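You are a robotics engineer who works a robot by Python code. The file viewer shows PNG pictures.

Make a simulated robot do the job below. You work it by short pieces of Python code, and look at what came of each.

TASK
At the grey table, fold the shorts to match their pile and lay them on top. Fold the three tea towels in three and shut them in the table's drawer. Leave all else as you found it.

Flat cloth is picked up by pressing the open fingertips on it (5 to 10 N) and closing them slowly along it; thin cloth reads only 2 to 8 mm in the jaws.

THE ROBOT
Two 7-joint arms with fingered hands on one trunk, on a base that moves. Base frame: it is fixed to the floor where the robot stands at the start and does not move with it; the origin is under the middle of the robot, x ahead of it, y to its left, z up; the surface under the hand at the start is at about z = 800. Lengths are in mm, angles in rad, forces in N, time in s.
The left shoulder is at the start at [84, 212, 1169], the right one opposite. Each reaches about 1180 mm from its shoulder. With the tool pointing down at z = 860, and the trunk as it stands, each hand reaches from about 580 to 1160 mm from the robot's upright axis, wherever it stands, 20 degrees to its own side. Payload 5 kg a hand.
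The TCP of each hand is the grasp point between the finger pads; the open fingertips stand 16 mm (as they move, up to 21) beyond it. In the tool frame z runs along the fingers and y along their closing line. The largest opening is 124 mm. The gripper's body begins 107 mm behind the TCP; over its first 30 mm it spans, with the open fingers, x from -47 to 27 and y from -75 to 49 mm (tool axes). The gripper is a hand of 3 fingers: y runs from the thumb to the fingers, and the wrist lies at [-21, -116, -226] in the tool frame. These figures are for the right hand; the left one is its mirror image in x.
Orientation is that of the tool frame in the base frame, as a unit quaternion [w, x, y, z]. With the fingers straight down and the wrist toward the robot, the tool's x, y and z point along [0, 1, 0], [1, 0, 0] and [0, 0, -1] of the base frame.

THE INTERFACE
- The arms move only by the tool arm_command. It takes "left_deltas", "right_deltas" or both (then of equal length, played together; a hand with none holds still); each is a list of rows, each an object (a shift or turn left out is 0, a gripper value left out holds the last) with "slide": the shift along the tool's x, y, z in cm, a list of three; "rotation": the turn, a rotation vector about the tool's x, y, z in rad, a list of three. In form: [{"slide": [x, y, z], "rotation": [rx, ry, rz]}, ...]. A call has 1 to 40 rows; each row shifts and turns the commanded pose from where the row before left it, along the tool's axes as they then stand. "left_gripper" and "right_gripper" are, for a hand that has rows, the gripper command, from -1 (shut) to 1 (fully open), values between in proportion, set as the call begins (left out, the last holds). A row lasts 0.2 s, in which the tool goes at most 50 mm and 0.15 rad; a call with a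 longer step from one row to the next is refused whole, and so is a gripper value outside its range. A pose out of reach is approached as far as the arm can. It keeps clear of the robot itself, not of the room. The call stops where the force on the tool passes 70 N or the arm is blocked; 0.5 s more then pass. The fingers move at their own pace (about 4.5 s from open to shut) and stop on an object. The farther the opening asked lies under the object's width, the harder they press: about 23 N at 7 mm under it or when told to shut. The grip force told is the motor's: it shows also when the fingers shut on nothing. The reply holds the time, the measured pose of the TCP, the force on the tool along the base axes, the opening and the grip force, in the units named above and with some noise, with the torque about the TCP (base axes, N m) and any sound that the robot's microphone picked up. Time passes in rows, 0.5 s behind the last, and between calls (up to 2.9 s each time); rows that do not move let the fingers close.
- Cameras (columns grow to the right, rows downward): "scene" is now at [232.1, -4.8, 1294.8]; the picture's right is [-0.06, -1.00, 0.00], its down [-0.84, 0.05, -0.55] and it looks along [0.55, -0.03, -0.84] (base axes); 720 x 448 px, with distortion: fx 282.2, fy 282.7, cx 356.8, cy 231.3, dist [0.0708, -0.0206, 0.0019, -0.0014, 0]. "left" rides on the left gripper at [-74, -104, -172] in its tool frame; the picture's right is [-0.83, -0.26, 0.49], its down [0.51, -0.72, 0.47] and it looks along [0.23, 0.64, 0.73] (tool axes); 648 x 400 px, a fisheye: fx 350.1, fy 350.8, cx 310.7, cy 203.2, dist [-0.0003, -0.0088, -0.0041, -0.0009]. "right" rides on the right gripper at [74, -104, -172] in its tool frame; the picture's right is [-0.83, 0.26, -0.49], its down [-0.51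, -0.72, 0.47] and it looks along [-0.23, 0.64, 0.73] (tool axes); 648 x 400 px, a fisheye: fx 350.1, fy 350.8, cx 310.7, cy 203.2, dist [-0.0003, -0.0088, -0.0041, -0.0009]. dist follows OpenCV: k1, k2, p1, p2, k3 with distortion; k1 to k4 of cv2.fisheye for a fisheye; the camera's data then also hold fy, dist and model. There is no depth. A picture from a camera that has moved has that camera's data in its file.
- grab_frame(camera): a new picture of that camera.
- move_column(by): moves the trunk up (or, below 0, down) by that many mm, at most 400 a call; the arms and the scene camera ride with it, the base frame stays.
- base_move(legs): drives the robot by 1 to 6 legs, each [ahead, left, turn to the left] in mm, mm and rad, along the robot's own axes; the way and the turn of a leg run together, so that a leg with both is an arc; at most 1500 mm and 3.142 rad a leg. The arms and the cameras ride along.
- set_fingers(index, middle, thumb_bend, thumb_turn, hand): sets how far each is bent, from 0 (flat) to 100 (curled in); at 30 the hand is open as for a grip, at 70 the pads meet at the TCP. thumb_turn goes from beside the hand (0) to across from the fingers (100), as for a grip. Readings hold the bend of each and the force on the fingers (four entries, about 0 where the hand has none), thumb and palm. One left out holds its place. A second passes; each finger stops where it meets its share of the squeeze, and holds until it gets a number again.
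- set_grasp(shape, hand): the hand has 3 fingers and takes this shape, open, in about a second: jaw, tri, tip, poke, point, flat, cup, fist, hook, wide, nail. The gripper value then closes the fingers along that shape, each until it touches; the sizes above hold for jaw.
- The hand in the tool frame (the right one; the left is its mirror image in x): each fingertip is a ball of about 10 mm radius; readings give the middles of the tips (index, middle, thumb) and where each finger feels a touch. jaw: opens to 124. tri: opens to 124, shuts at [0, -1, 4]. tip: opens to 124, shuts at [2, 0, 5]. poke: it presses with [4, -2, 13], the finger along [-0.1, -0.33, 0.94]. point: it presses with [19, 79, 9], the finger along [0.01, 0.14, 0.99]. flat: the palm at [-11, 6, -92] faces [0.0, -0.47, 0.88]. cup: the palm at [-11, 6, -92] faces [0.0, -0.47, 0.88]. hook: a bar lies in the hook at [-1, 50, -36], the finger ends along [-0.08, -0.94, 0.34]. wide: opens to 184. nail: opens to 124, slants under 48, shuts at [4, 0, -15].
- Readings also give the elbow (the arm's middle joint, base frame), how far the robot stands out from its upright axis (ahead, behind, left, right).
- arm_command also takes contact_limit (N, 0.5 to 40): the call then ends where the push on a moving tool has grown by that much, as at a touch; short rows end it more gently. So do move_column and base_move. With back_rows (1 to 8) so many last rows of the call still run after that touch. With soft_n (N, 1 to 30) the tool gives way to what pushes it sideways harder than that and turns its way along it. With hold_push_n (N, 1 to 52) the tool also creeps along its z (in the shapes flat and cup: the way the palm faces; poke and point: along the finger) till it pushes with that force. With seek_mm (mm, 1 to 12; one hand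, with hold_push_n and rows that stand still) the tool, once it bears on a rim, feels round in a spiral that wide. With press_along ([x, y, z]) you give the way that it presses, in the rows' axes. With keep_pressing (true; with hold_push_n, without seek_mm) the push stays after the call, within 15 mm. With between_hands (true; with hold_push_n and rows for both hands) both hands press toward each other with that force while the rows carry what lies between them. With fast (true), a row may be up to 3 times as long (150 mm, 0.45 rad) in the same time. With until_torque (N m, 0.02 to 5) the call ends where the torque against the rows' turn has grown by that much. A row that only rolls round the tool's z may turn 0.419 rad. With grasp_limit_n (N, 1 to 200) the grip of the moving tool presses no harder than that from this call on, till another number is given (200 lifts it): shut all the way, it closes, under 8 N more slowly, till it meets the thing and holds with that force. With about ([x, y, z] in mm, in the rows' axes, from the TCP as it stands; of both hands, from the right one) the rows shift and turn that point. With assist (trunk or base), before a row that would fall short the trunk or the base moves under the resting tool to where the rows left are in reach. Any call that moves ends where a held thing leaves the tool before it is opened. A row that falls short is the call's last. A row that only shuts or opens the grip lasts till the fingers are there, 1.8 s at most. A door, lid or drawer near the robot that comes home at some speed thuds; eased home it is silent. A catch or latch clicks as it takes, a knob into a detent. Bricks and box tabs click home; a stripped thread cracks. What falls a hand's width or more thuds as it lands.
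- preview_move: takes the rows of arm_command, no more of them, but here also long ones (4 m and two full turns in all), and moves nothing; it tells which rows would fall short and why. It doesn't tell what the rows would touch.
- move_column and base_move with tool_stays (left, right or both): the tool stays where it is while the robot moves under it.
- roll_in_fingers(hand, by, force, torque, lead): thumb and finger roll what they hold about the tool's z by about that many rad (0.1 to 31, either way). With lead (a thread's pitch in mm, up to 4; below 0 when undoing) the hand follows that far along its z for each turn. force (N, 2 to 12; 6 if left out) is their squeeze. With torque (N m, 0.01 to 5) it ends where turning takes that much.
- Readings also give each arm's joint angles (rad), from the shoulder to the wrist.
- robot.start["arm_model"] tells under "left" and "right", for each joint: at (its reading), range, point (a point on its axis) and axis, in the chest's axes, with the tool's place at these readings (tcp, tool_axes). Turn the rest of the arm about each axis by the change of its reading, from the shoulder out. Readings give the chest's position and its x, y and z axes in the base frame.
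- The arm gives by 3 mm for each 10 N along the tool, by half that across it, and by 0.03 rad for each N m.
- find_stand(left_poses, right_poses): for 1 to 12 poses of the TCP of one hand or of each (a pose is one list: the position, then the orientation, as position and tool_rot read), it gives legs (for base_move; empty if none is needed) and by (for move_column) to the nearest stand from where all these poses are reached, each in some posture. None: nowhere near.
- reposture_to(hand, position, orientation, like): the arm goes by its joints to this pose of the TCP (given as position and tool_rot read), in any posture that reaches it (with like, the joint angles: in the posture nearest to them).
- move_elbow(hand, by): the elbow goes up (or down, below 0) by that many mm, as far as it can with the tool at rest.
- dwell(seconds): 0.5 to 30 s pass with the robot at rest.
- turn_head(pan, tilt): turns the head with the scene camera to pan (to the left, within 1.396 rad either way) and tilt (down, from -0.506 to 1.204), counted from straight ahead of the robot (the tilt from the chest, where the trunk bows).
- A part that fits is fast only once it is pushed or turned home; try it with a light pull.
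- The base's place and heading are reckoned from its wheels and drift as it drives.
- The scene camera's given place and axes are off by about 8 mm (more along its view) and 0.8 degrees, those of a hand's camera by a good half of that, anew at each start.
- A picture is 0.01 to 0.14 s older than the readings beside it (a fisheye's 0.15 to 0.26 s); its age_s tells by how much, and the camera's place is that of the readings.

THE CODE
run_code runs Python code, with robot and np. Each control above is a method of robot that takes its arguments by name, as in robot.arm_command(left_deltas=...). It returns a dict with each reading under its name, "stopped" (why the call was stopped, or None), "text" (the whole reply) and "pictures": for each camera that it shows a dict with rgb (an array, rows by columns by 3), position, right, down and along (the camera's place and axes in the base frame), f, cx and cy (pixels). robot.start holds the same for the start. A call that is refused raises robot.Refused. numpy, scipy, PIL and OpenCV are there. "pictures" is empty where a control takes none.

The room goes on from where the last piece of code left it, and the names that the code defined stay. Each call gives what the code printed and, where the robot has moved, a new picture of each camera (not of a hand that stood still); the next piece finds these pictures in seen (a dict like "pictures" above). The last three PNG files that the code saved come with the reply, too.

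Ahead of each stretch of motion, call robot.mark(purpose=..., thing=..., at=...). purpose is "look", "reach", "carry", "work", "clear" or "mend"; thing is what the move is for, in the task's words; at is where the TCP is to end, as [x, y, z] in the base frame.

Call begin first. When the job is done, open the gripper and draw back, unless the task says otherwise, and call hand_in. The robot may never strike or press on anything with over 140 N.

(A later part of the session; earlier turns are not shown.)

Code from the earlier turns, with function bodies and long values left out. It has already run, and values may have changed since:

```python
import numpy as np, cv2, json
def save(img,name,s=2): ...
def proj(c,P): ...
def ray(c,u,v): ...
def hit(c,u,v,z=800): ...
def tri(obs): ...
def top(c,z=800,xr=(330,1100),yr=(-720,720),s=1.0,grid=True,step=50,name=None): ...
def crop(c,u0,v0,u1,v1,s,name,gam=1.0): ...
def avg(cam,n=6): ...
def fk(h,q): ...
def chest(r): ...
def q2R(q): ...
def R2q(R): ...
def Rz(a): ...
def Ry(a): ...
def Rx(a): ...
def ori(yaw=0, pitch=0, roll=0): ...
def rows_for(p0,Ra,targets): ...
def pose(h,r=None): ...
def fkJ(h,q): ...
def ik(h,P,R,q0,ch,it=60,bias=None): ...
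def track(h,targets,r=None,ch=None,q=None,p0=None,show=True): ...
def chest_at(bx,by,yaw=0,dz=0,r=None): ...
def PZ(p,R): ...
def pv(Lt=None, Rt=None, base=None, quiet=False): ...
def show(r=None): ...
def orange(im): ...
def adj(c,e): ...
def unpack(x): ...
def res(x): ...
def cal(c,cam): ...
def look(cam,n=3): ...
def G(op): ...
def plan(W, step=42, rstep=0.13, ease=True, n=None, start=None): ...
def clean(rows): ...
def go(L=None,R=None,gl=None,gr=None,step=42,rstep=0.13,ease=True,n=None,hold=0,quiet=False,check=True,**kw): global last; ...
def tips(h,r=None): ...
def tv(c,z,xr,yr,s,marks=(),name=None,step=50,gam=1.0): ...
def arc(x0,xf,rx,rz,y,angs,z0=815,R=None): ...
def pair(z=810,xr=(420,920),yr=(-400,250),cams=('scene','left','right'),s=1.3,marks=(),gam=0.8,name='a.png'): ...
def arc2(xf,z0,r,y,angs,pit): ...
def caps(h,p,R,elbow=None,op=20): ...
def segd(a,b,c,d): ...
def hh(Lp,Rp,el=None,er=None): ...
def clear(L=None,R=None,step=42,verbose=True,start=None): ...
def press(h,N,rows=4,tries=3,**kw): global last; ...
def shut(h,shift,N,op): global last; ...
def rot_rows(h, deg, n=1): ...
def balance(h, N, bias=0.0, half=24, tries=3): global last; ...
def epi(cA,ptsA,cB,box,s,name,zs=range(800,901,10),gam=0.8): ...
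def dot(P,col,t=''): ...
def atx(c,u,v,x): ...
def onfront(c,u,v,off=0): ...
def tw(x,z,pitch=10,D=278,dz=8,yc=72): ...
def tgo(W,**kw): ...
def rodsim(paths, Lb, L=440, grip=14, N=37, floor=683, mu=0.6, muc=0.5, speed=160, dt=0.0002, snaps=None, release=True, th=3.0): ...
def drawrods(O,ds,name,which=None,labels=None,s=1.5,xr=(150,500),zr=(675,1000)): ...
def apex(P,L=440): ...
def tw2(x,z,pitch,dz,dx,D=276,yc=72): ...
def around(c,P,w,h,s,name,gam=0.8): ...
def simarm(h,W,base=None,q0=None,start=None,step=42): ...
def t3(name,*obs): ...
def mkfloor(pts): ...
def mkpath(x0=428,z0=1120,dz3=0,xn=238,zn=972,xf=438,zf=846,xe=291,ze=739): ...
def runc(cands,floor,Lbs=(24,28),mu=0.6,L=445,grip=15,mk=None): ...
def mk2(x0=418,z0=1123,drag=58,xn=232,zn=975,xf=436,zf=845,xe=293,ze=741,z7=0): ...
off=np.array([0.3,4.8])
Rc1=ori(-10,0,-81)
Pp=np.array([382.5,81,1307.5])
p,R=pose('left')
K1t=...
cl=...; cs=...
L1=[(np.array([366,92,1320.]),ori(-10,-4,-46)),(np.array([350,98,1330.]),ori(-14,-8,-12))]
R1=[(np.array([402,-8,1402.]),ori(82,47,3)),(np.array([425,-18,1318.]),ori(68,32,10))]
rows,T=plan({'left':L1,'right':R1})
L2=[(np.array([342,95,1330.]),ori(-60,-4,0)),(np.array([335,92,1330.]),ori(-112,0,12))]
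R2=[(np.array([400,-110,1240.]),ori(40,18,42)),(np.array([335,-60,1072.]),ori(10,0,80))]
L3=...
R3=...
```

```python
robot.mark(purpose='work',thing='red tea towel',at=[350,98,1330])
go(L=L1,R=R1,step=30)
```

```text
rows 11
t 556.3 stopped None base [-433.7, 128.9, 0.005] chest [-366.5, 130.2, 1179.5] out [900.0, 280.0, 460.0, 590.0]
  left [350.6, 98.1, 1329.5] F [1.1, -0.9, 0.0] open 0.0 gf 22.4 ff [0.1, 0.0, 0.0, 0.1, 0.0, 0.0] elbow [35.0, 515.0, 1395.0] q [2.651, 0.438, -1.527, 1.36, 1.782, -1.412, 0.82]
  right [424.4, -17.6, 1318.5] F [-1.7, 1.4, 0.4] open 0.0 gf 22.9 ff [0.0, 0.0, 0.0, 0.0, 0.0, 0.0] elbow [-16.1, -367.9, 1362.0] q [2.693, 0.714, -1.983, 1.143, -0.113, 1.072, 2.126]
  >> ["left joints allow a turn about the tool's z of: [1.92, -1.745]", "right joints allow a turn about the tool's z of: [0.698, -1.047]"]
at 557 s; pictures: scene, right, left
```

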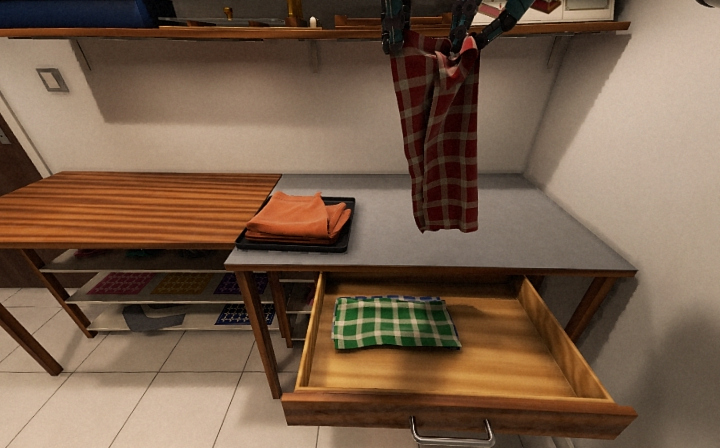

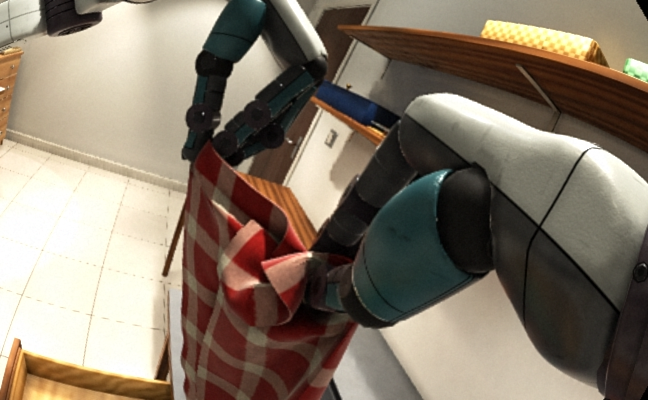

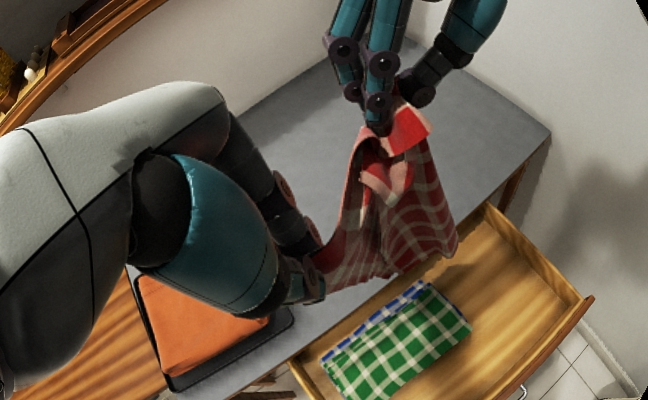

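```python
pr,Rr=pose('right')
robot.mark(purpose='clear',thing='red tea towel',at=[375,-110,1130])
go(R=[(pr-6*Rr[:,2],Rr)],gr=G(42),n=4,quiet=True)
go(R=[(np.array([420,-75,1325.]),ori(58,26,20)),(np.array([400,-125,1240.]),ori(40,18,42)),(np.array([365,-110,1130.]),ori(20,6,68))],step=36)
robot.grab_frame(camera='scene')
cl=look('left',2); cl=look('left',4); cs=look('scene',5); cr=look('right',4)
crop(cs,350,20,490,300,3.8,'a.png',0.55); crop(cl,260,180,500,400,4.6,'b.png',0.6); crop(cr,0,100,400,400,3,'c.png',0.6)
```

```text
rows 11
t 562.2 stopped None base [-433.7, 128.9, 0.005] chest [-367.0, 130.3, 1180.5] out [890.0, 280.0, 460.0, 700.0]
  left [349.8, 98.7, 1329.8] F [-0.3, 0.4, 0.0] open 0.0 gf 23.0 ff [0.1, 0.0, 0.1, 0.0, 0.0, 0.1] elbow [35.0, 515.8, 1395.0] q [2.649, 0.44, -1.527, 1.363, 1.782, -1.41, 0.82]
  right [364.7, -109.9, 1129.7] F [-0.6, -0.4, 0.1] open 42.0 gf 0.1 ff [0.0, 0.1, 0.0, 0.1, 0.0, 0.0] elbow [-94.9, -479.9, 1253.9] q [2.522, 1.051, -2.122, 1.485, 0.061, 0.829, 2.786]
  >> ["right joints allow a turn about the tool's z of: [0.175, -1.745]"]
at 566 s; pictures: scene, right, a.png, b.png, c.png
```

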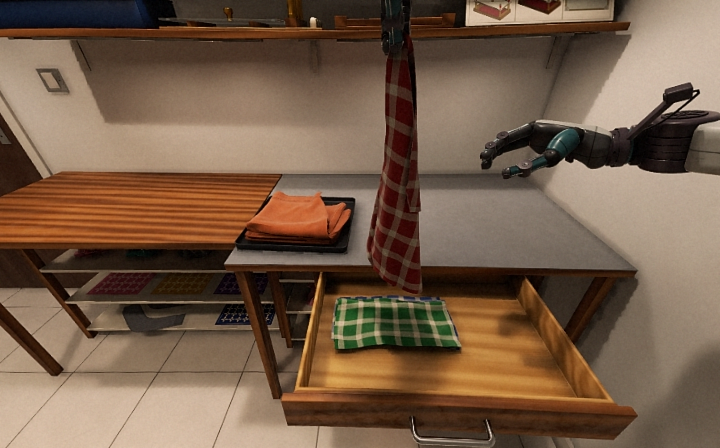

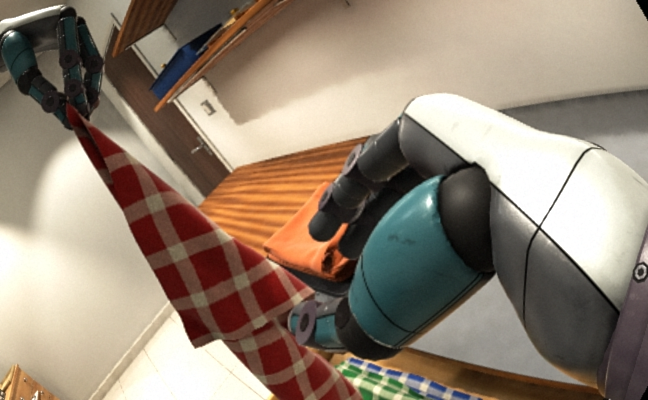

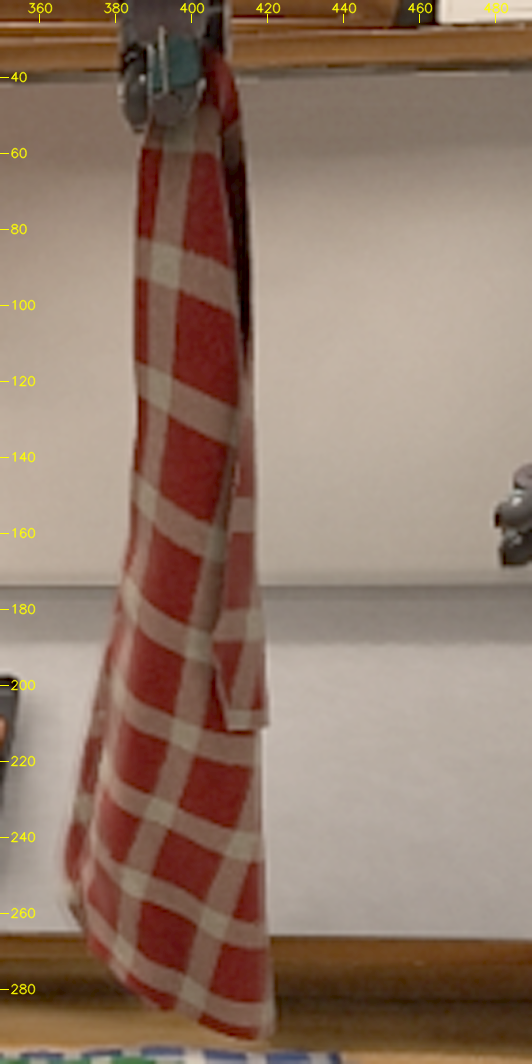

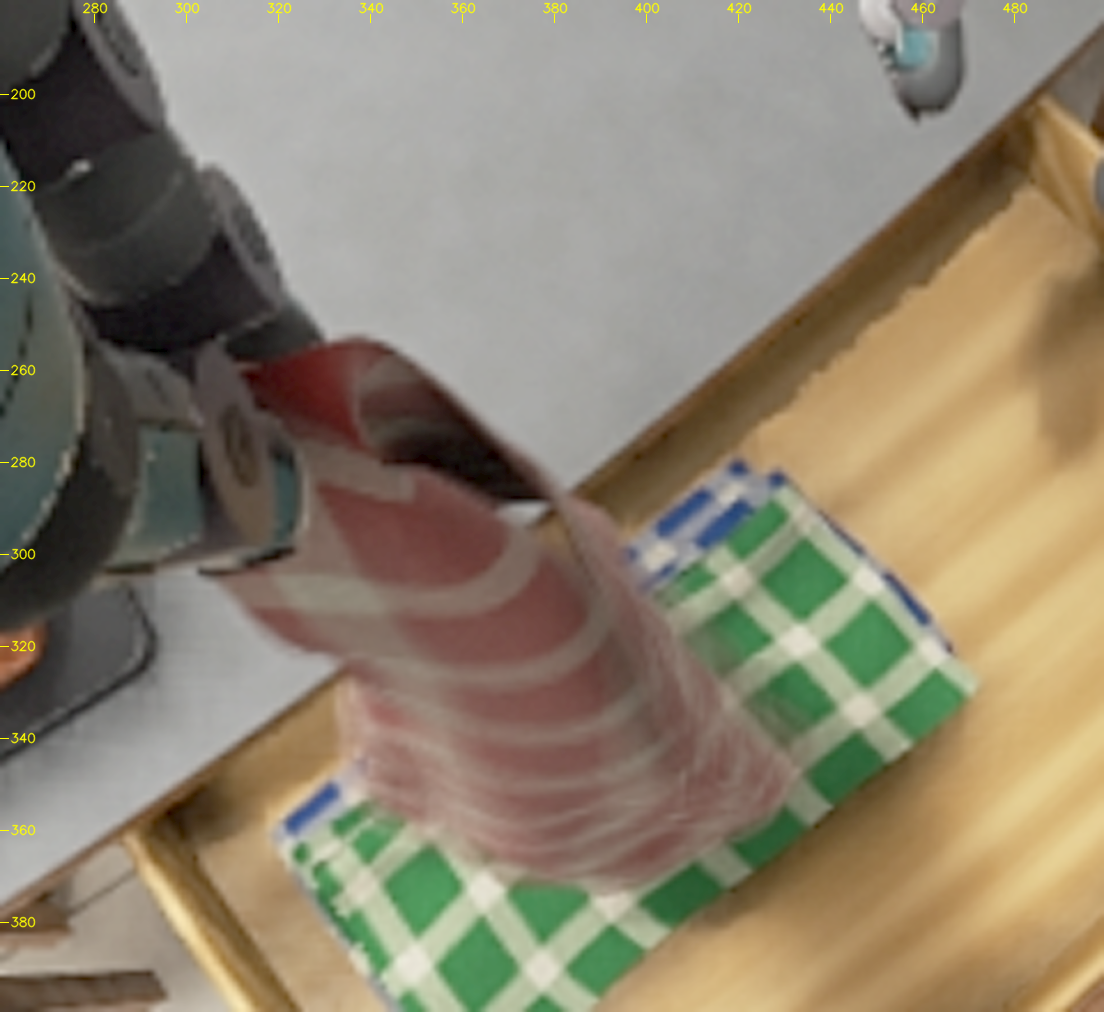

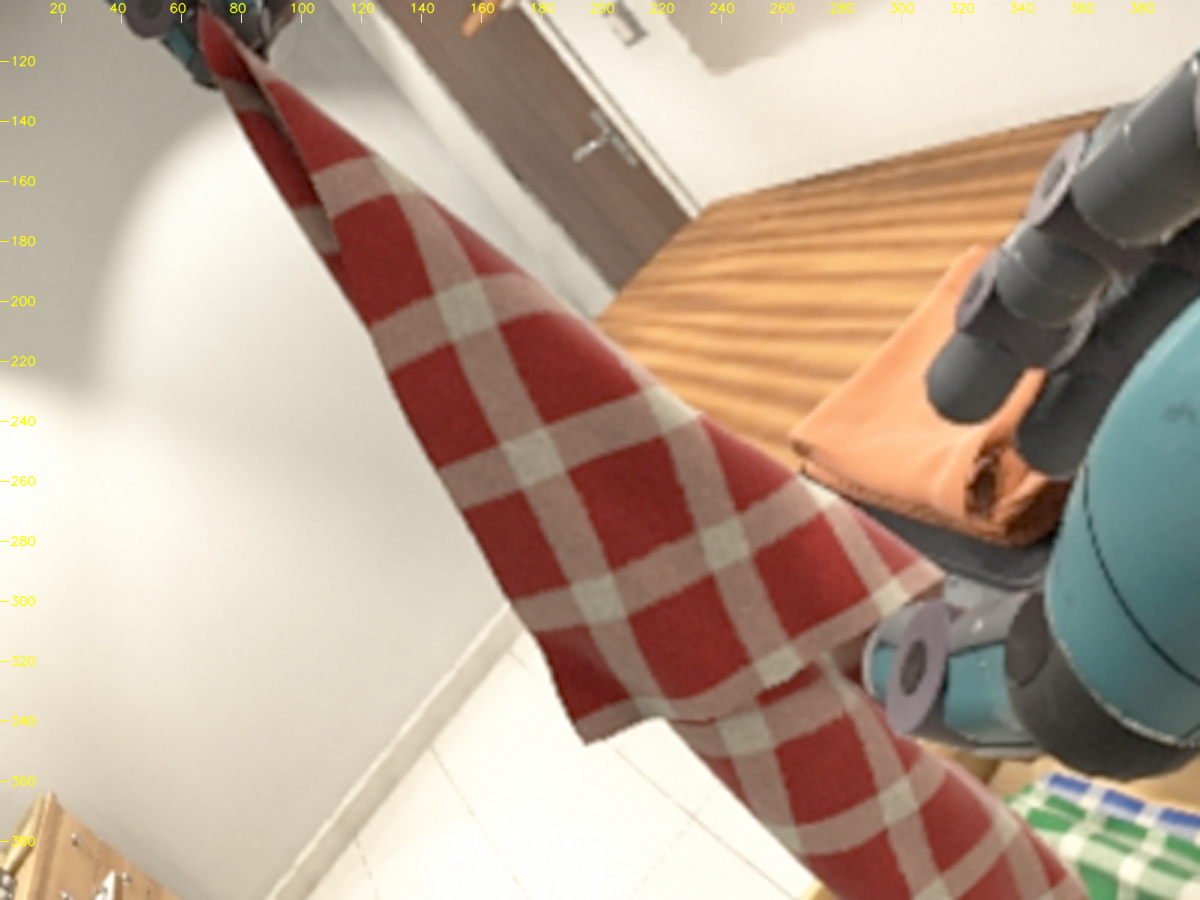

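```python
robot.grab_frame(camera='scene')
cs=look('scene',6); cr=look('right',5); cl=look('left',5)
crop(cs,365,130,445,260,8.4,'a.png',0.55); crop(cr,130,220,340,400,5.8,'b.png',0.6); crop(cl,320,240,450,385,7.5,'c.png',0.7)
for t in tips('right'): print(np.round(t),proj(cs,t),proj(cr,t))
```

```text
[ 390.  -93. 1138.] [485.38 159.08] [316.47 234.56]
[ 395. -100. 1116.] [485.43 168.35] [344.1  250.12]
[ 334. -118. 1125.] [507.23 175.47] [300.8  321.55]
at 566 s; pictures: a.png, b.png, c.png
```

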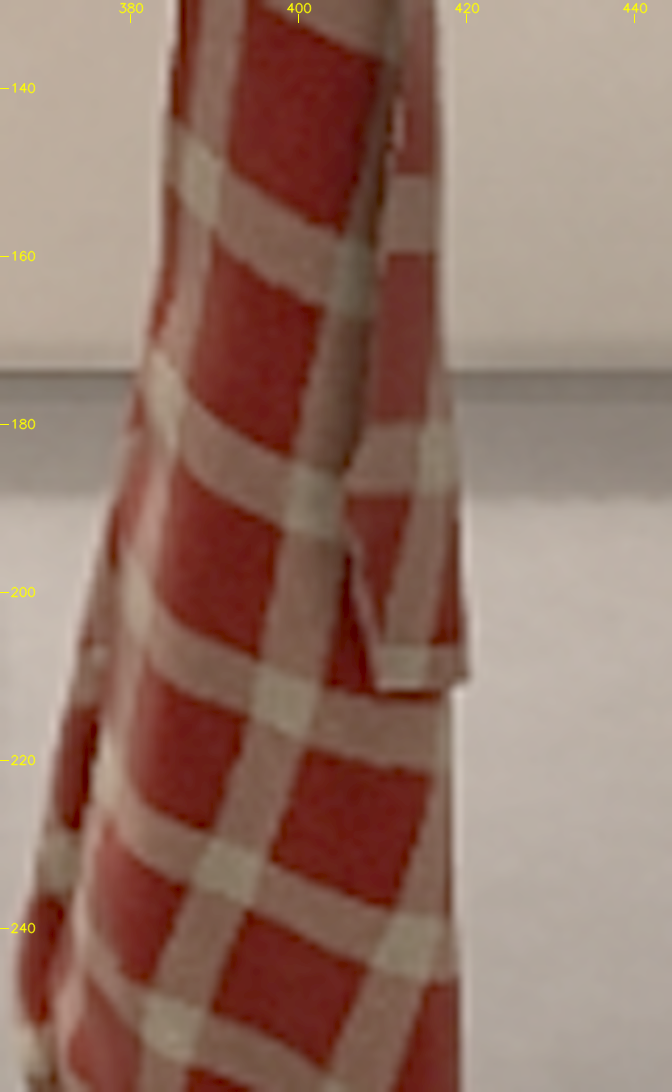

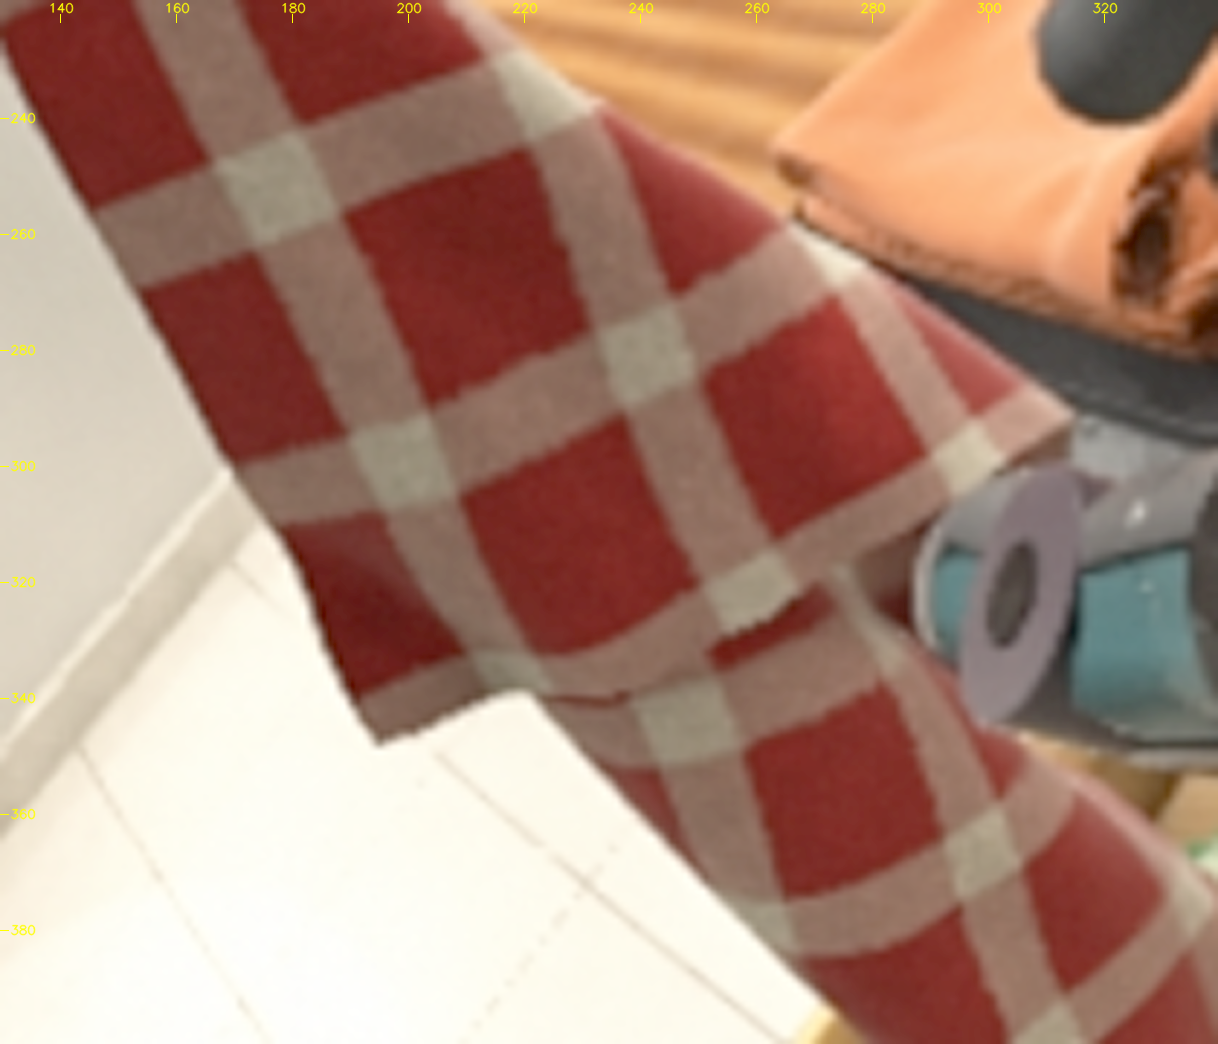

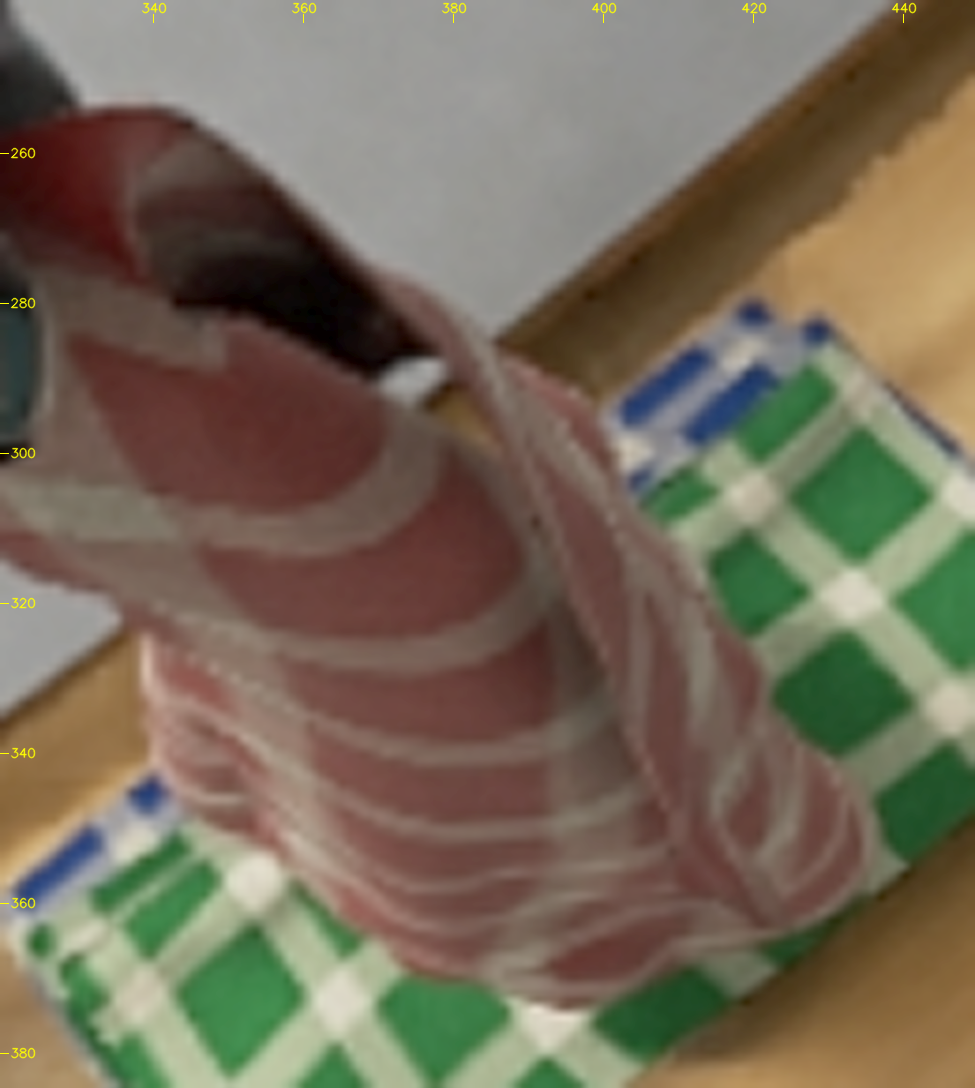

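```python
off=np.array([1,4.3])
t3('tip RS',(cr,(195,348)),(cs,(409.5,211.5)))
t3('tip RL',(cr,(195,348)),(cl,(422,363)))
t3('K1',(cr,(218,335)),(cs,(412.7,208.7)))
t3('K1u',(cr,(199,299)),(cs,(416.7,184)))
t3('e2',(cr,(174,305)),(cs,(406.5,184)))
t3('e3',(cr,(150,262)),(cs,(410,155)))
t3('K2',(cr,(259,321)),(cs,(419,208)))
for a,b in (((248,344),(417,217)),((248,344),(398,213)),((262,380),(413,242)),((262,380),(392,233)),((299,367),(418,243)),((222,342),(398,213))): t3('inner %s %s'%(a,b),(cr,a),(cs,b))
t3('in LS',(cs,(402,190)),(cl,(399,349)));t3('in LS',(cs,(406,163)),(cl,(397,336)));t3('in LS',(cs,(398,213)),(cl,(398,356)))
```

```text
tip RS [ 271.   62. 1072.] [1.4, 1.4]
tip RL [ 273.   64. 1072.] [0.9, 0.9]
K1 [ 298.   52. 1064.] [2.4, 2.4]
K1u [ 314.   48. 1109.] [2.4, 2.4]
e2 [ 293.   69. 1118.] [1.7, 1.7]
e3 [ 309.   66. 1166.] [2.2, 2.2]
K2 [ 336.   34. 1046.] [3.3, 3.3]
inner (248, 344) (417, 217) [ 311.   39. 1037.] [1.5, 1.5]
inner (248, 344) (398, 213) [ 317.   71. 1029.] [10.8, 10.8]
inner (262, 380) (413, 242) [288.  45. 990.] [0.1, 0.1]
inner (262, 380) (392, 233) [297.  76. 985.] [19.1, 19.1]
inner (299, 367) (418, 243) [324.  29. 966.] [3.8, 3.8]
inner (222, 342) (398, 213) [ 297.   77. 1048.] [4.1, 4.1]
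in LS [ 304.   76. 1099.] [1.4, 1.4]
in LS [ 312.   71. 1148.] [0.7, 0.7]
in LS [ 300.   80. 1050.] [2.0, 2.0]
at 566 s; pictures: none, as the robot has not moved
```

```python
Rc2=ori(-22,0,68); P2=np.array([369,33,1083.])
Lw=[(np.array([350,98,1330.]),ori(56,-8,-12))]
Rw=[(P2-82*Rc2[:,2],Rc2)]
simarm('right',Rw+[(P2,Rc2)]); simarm('left',Lw); m=clear(Lw,Rw)
pv(Lw*2+[(np.array([362,175,1255.]),ori(28,2,-6)),(np.array([380,208,1185.]),ori(2,10,0))],Rw+[(P2,Rc2),(np.array([375,-30,1130.]),ori(-12,5,38)),(np.array([390,-60,1185.]),ori(2,10,0))])
robot.mark(purpose='reach',thing='red tea towel',at=P2.tolist())
go(L=Lw,R=Rw,gr=G(34),rstep=0.10)
```

```text
right [ 341.  -37. 1114.] q [ 2.84  1.1  -2.41  2.12  0.22 -0.35  2.97] err 0.1 elbow [-148. -495. 1306.] ymin -504
right [ 369.   33. 1083.] q [ 2.57  0.99 -2.16  2.07  0.19 -0.48  2.97] err 0.2 elbow [ -77. -463. 1275.] ymin -481
left [ 350.   98. 1330.] q [ 2.84  0.25 -1.78  1.34  1.7  -1.77  2.02] err 0.2 elbow [  10.  430. 1473.] ymin 430
hand-hand min (211, 'thumbtip/thumb') at row 11 of 11 end (211, 'thumbtip/thumb')
None every row is in reach
rows 14
t 569.6 stopped None base [-433.8, 128.9, 0.005] chest [-366.5, 130.3, 1179.8] out [830.0, 280.0, 380.0, 730.0]
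  left [350.5, 97.3, 1330.1] F [0.2, 0.3, -0.3] open 0.0 gf 23.0 ff [0.0, 0.0, 0.0, 0.1, 0.0, 0.0] elbow [27.0, 433.1, 1450.0] q [2.773, 0.26, -1.674, 1.337, 1.613, -1.841, 2.028]
  right [340.0, -37.6, 1114.1] F [-0.6, -0.1, 0.3] open 31.5 gf 0.1 ff [0.0, 0.0, 0.0, 0.0, 0.0, 0.0] elbow [-150.0, -501.1, 1290.1] q [2.787, 1.126, -2.337, 2.121, 0.3, -0.356, 2.861]
  >> ["left joints allow a turn about the tool's z of: [3.491, -0.873]", "right joints allow a turn about the tool's z of: [0.175, -0.524]"]
at 570 s; pictures: scene, right, left
```

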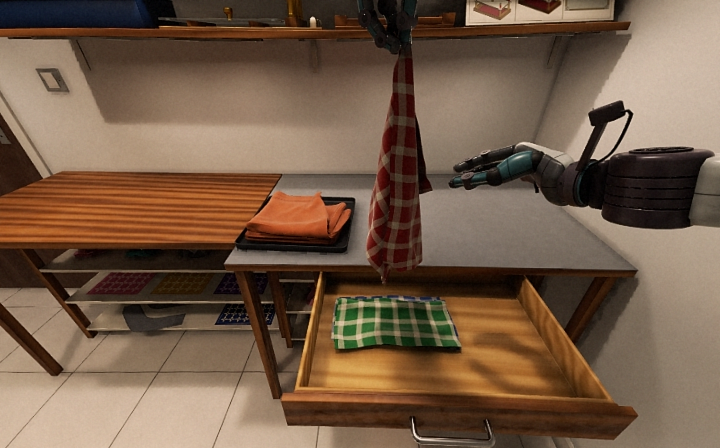

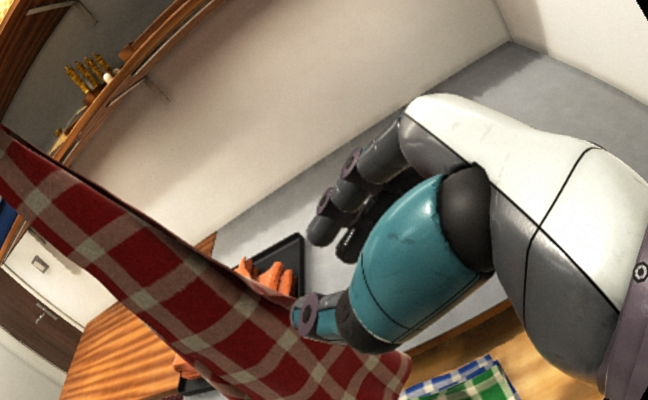

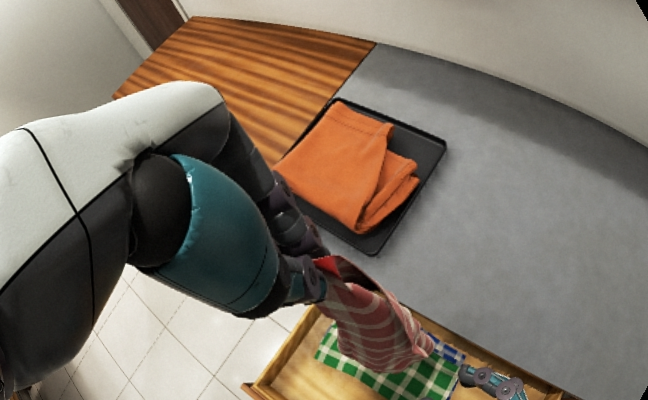

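```python
robot.grab_frame(camera='scene')
cs=look('scene',6); cr=look('right',5); cl=look('left',5)
crop(cs,385,110,495,220,9,'a.png',0.55); crop(cr,150,190,370,380,5.5,'b.png',0.6); crop(cl,350,270,500,400,7.5,'c.png',0.7)
for t in tips('right'): print(np.round(t),proj(cs,t),proj(cr,t),proj(cl,t))
```

```text
[ 367.  -40. 1119.] [459.37 171.58] [314.62 239.07] [470.33 376.38]
[ 365.  -49. 1098.] [461.76 181.72] [342.47 252.76] [472.57 380.78]
[ 316.  -24. 1112.] [456.03 185.19] [303.   315.76] [431.5  407.05]
at 570 s; pictures: a.png, b.png, c.png
```

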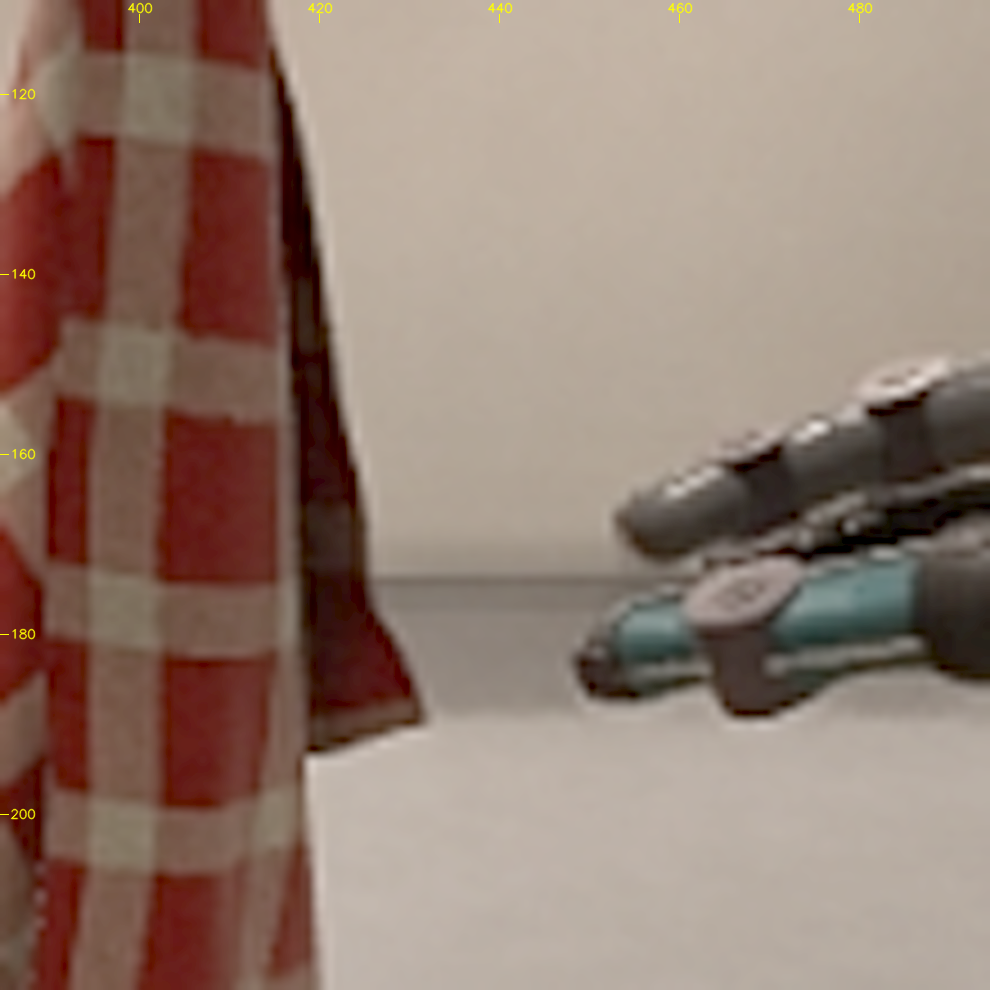

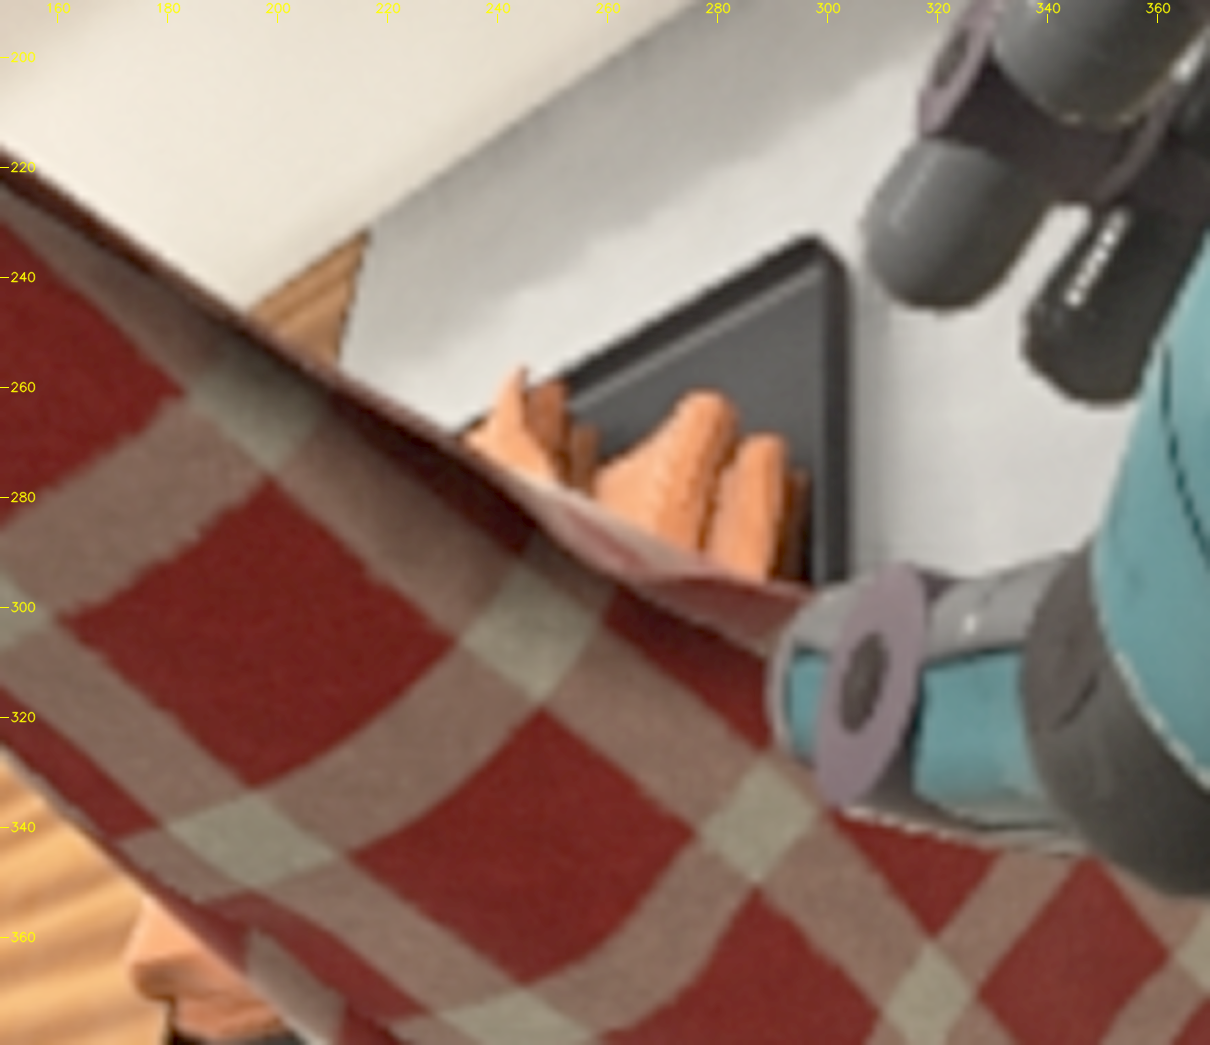

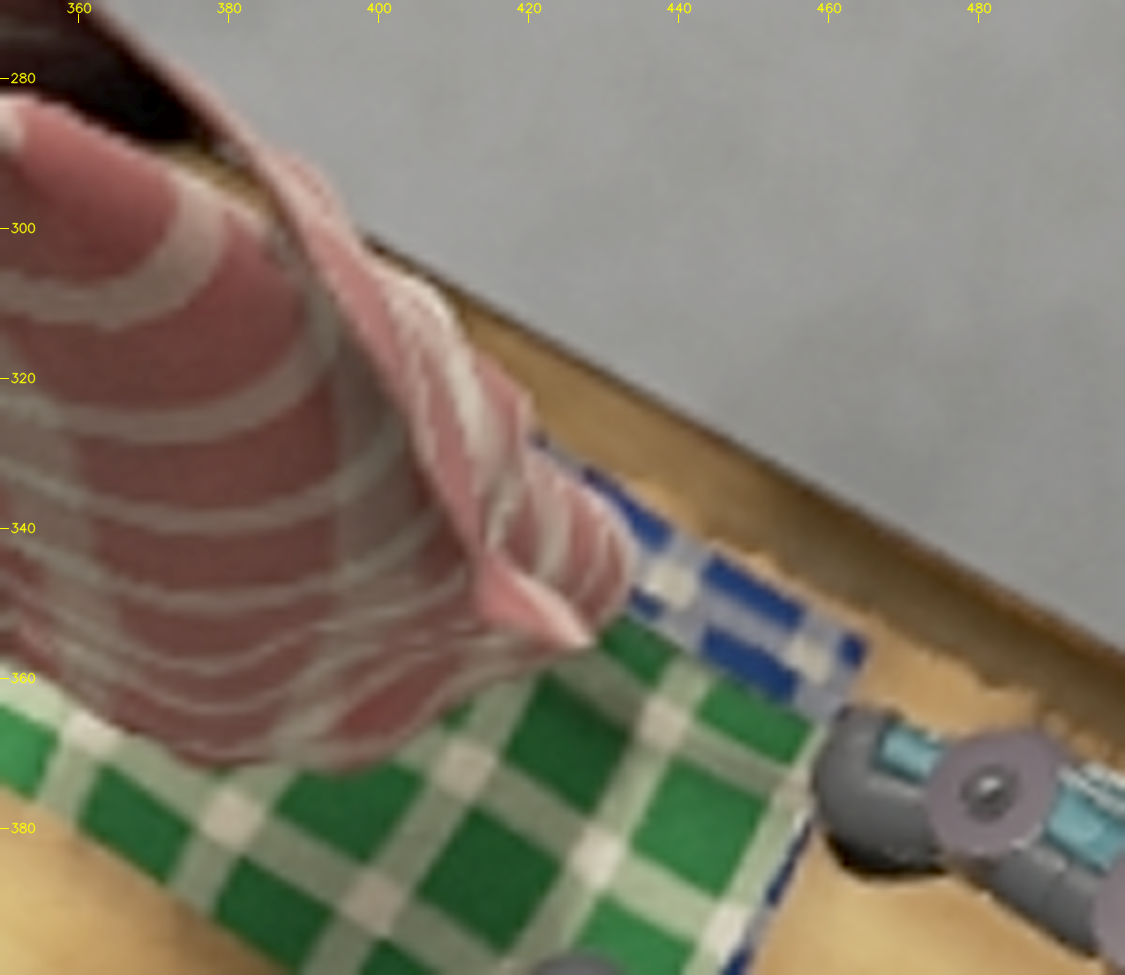

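```python
off=np.array([2.5,3.8]); ol=np.array([4,3.])
p,R=pose('right')
def tt(name,*obs):
    P=t3(name,*[(c,np.array(uv)+(ol if c is cl else 0)) for c,uv in obs]); print('    tool',(R.T@(P-p)).round()); return P
Pt=tt('tip',(cs,(432,189.5)),(cl,(429,356)))
Pe=tt('edge',(cs,(425.7,174)),(cl,(413,347)),(cr,(268,296)))
tt('b1',(cr,(245,303)),(cs,(416.5,178))); tt('b2',(cr,(287,338)),(cs,(415,200.5))); tt('b0',(cr,(196,342)),(cs,(398.5,177)))
print('K1 from before',(np.array([350,98,0])+Rz(70)@np.array([298-350,52-98,1064.])).round())
```

```text
tip [ 364.    4. 1073.] [1.9, 1.9]
    tool [-21.   7.  60.]
edge [ 362.   22. 1103.] [5.1, 6.4, 5.9]
    tool [13. -2. 64.]
b1 [ 361.   38. 1101.] [1.6, 1.6]
    tool [17. -8. 78.]
b2 [ 354.   37. 1052.] [0.8, 0.8]
    tool [-30. -14.  92.]
b0 [ 333.   77. 1113.] [0.4, 0.4]
    tool [ 38. -49.  97.]
K1 from before [ 375.   33. 1064.]
at 570 s; pictures: none, as the robot has not moved
```

```python
T1=p+R@np.array([-3,10,42.]); T2=p+R@np.array([-3,10,79.])
go(R=[(T1,Rc2),(T2,Rc2)],step=16)
robot.grab_frame(camera='scene')
cs=look('scene',5); cr=look('right',5); cl=look('left',5)
crop(cs,375,120,485,230,9,'a.png',0.55); crop(cr,190,180,410,370,5.5,'b.png',0.6); crop(cl,350,270,500,400,7.5,'c.png',0.7)
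for t in tips('right'): print(np.round(t),proj(cs,t),proj(cr,t),proj(cl,t))
```

```text
rows 7
t 571.9 stopped None base [-433.7, 128.9, 0.005] chest [-367.8, 130.2, 1183.5] out [870.0, 280.0, 380.0, 700.0]
  left [350.1, 97.0, 1329.6] F [0.1, 0.0, -1.0] open 0.0 gf 22.4 ff [0.0, 0.0, 0.0, 0.0, 0.1, 0.1] elbow [27.0, 434.1, 1451.9] q [2.766, 0.262, -1.677, 1.344, 1.611, -1.838, 2.032]
  right [376.8, 25.6, 1081.9] F [-0.5, -0.2, 0.1] open 31.5 gf 0.0 ff [0.0, 0.0, 0.1, 0.0, 0.0, 0.0] elbow [-81.0, -475.0, 1224.9] q [2.361, 1.04, -1.922, 2.047, 0.346, -0.482, 2.716]
  >> ["right joints allow a turn about the tool's z of: [2.618, -0.873]"]
[ 403.   23. 1087.] [422.5  180.77] [314.53 238.58] [439.47 324.16]
[ 402.   15. 1066.] [425.27 189.84] [342.43 252.26] [443.12 330.66]
[ 353.   40. 1080.] [417.23 193.61] [302.93 315.3 ] [405.11 352.6 ]
at 573 s; pictures: scene, right, a.png, b.png, c.png
```

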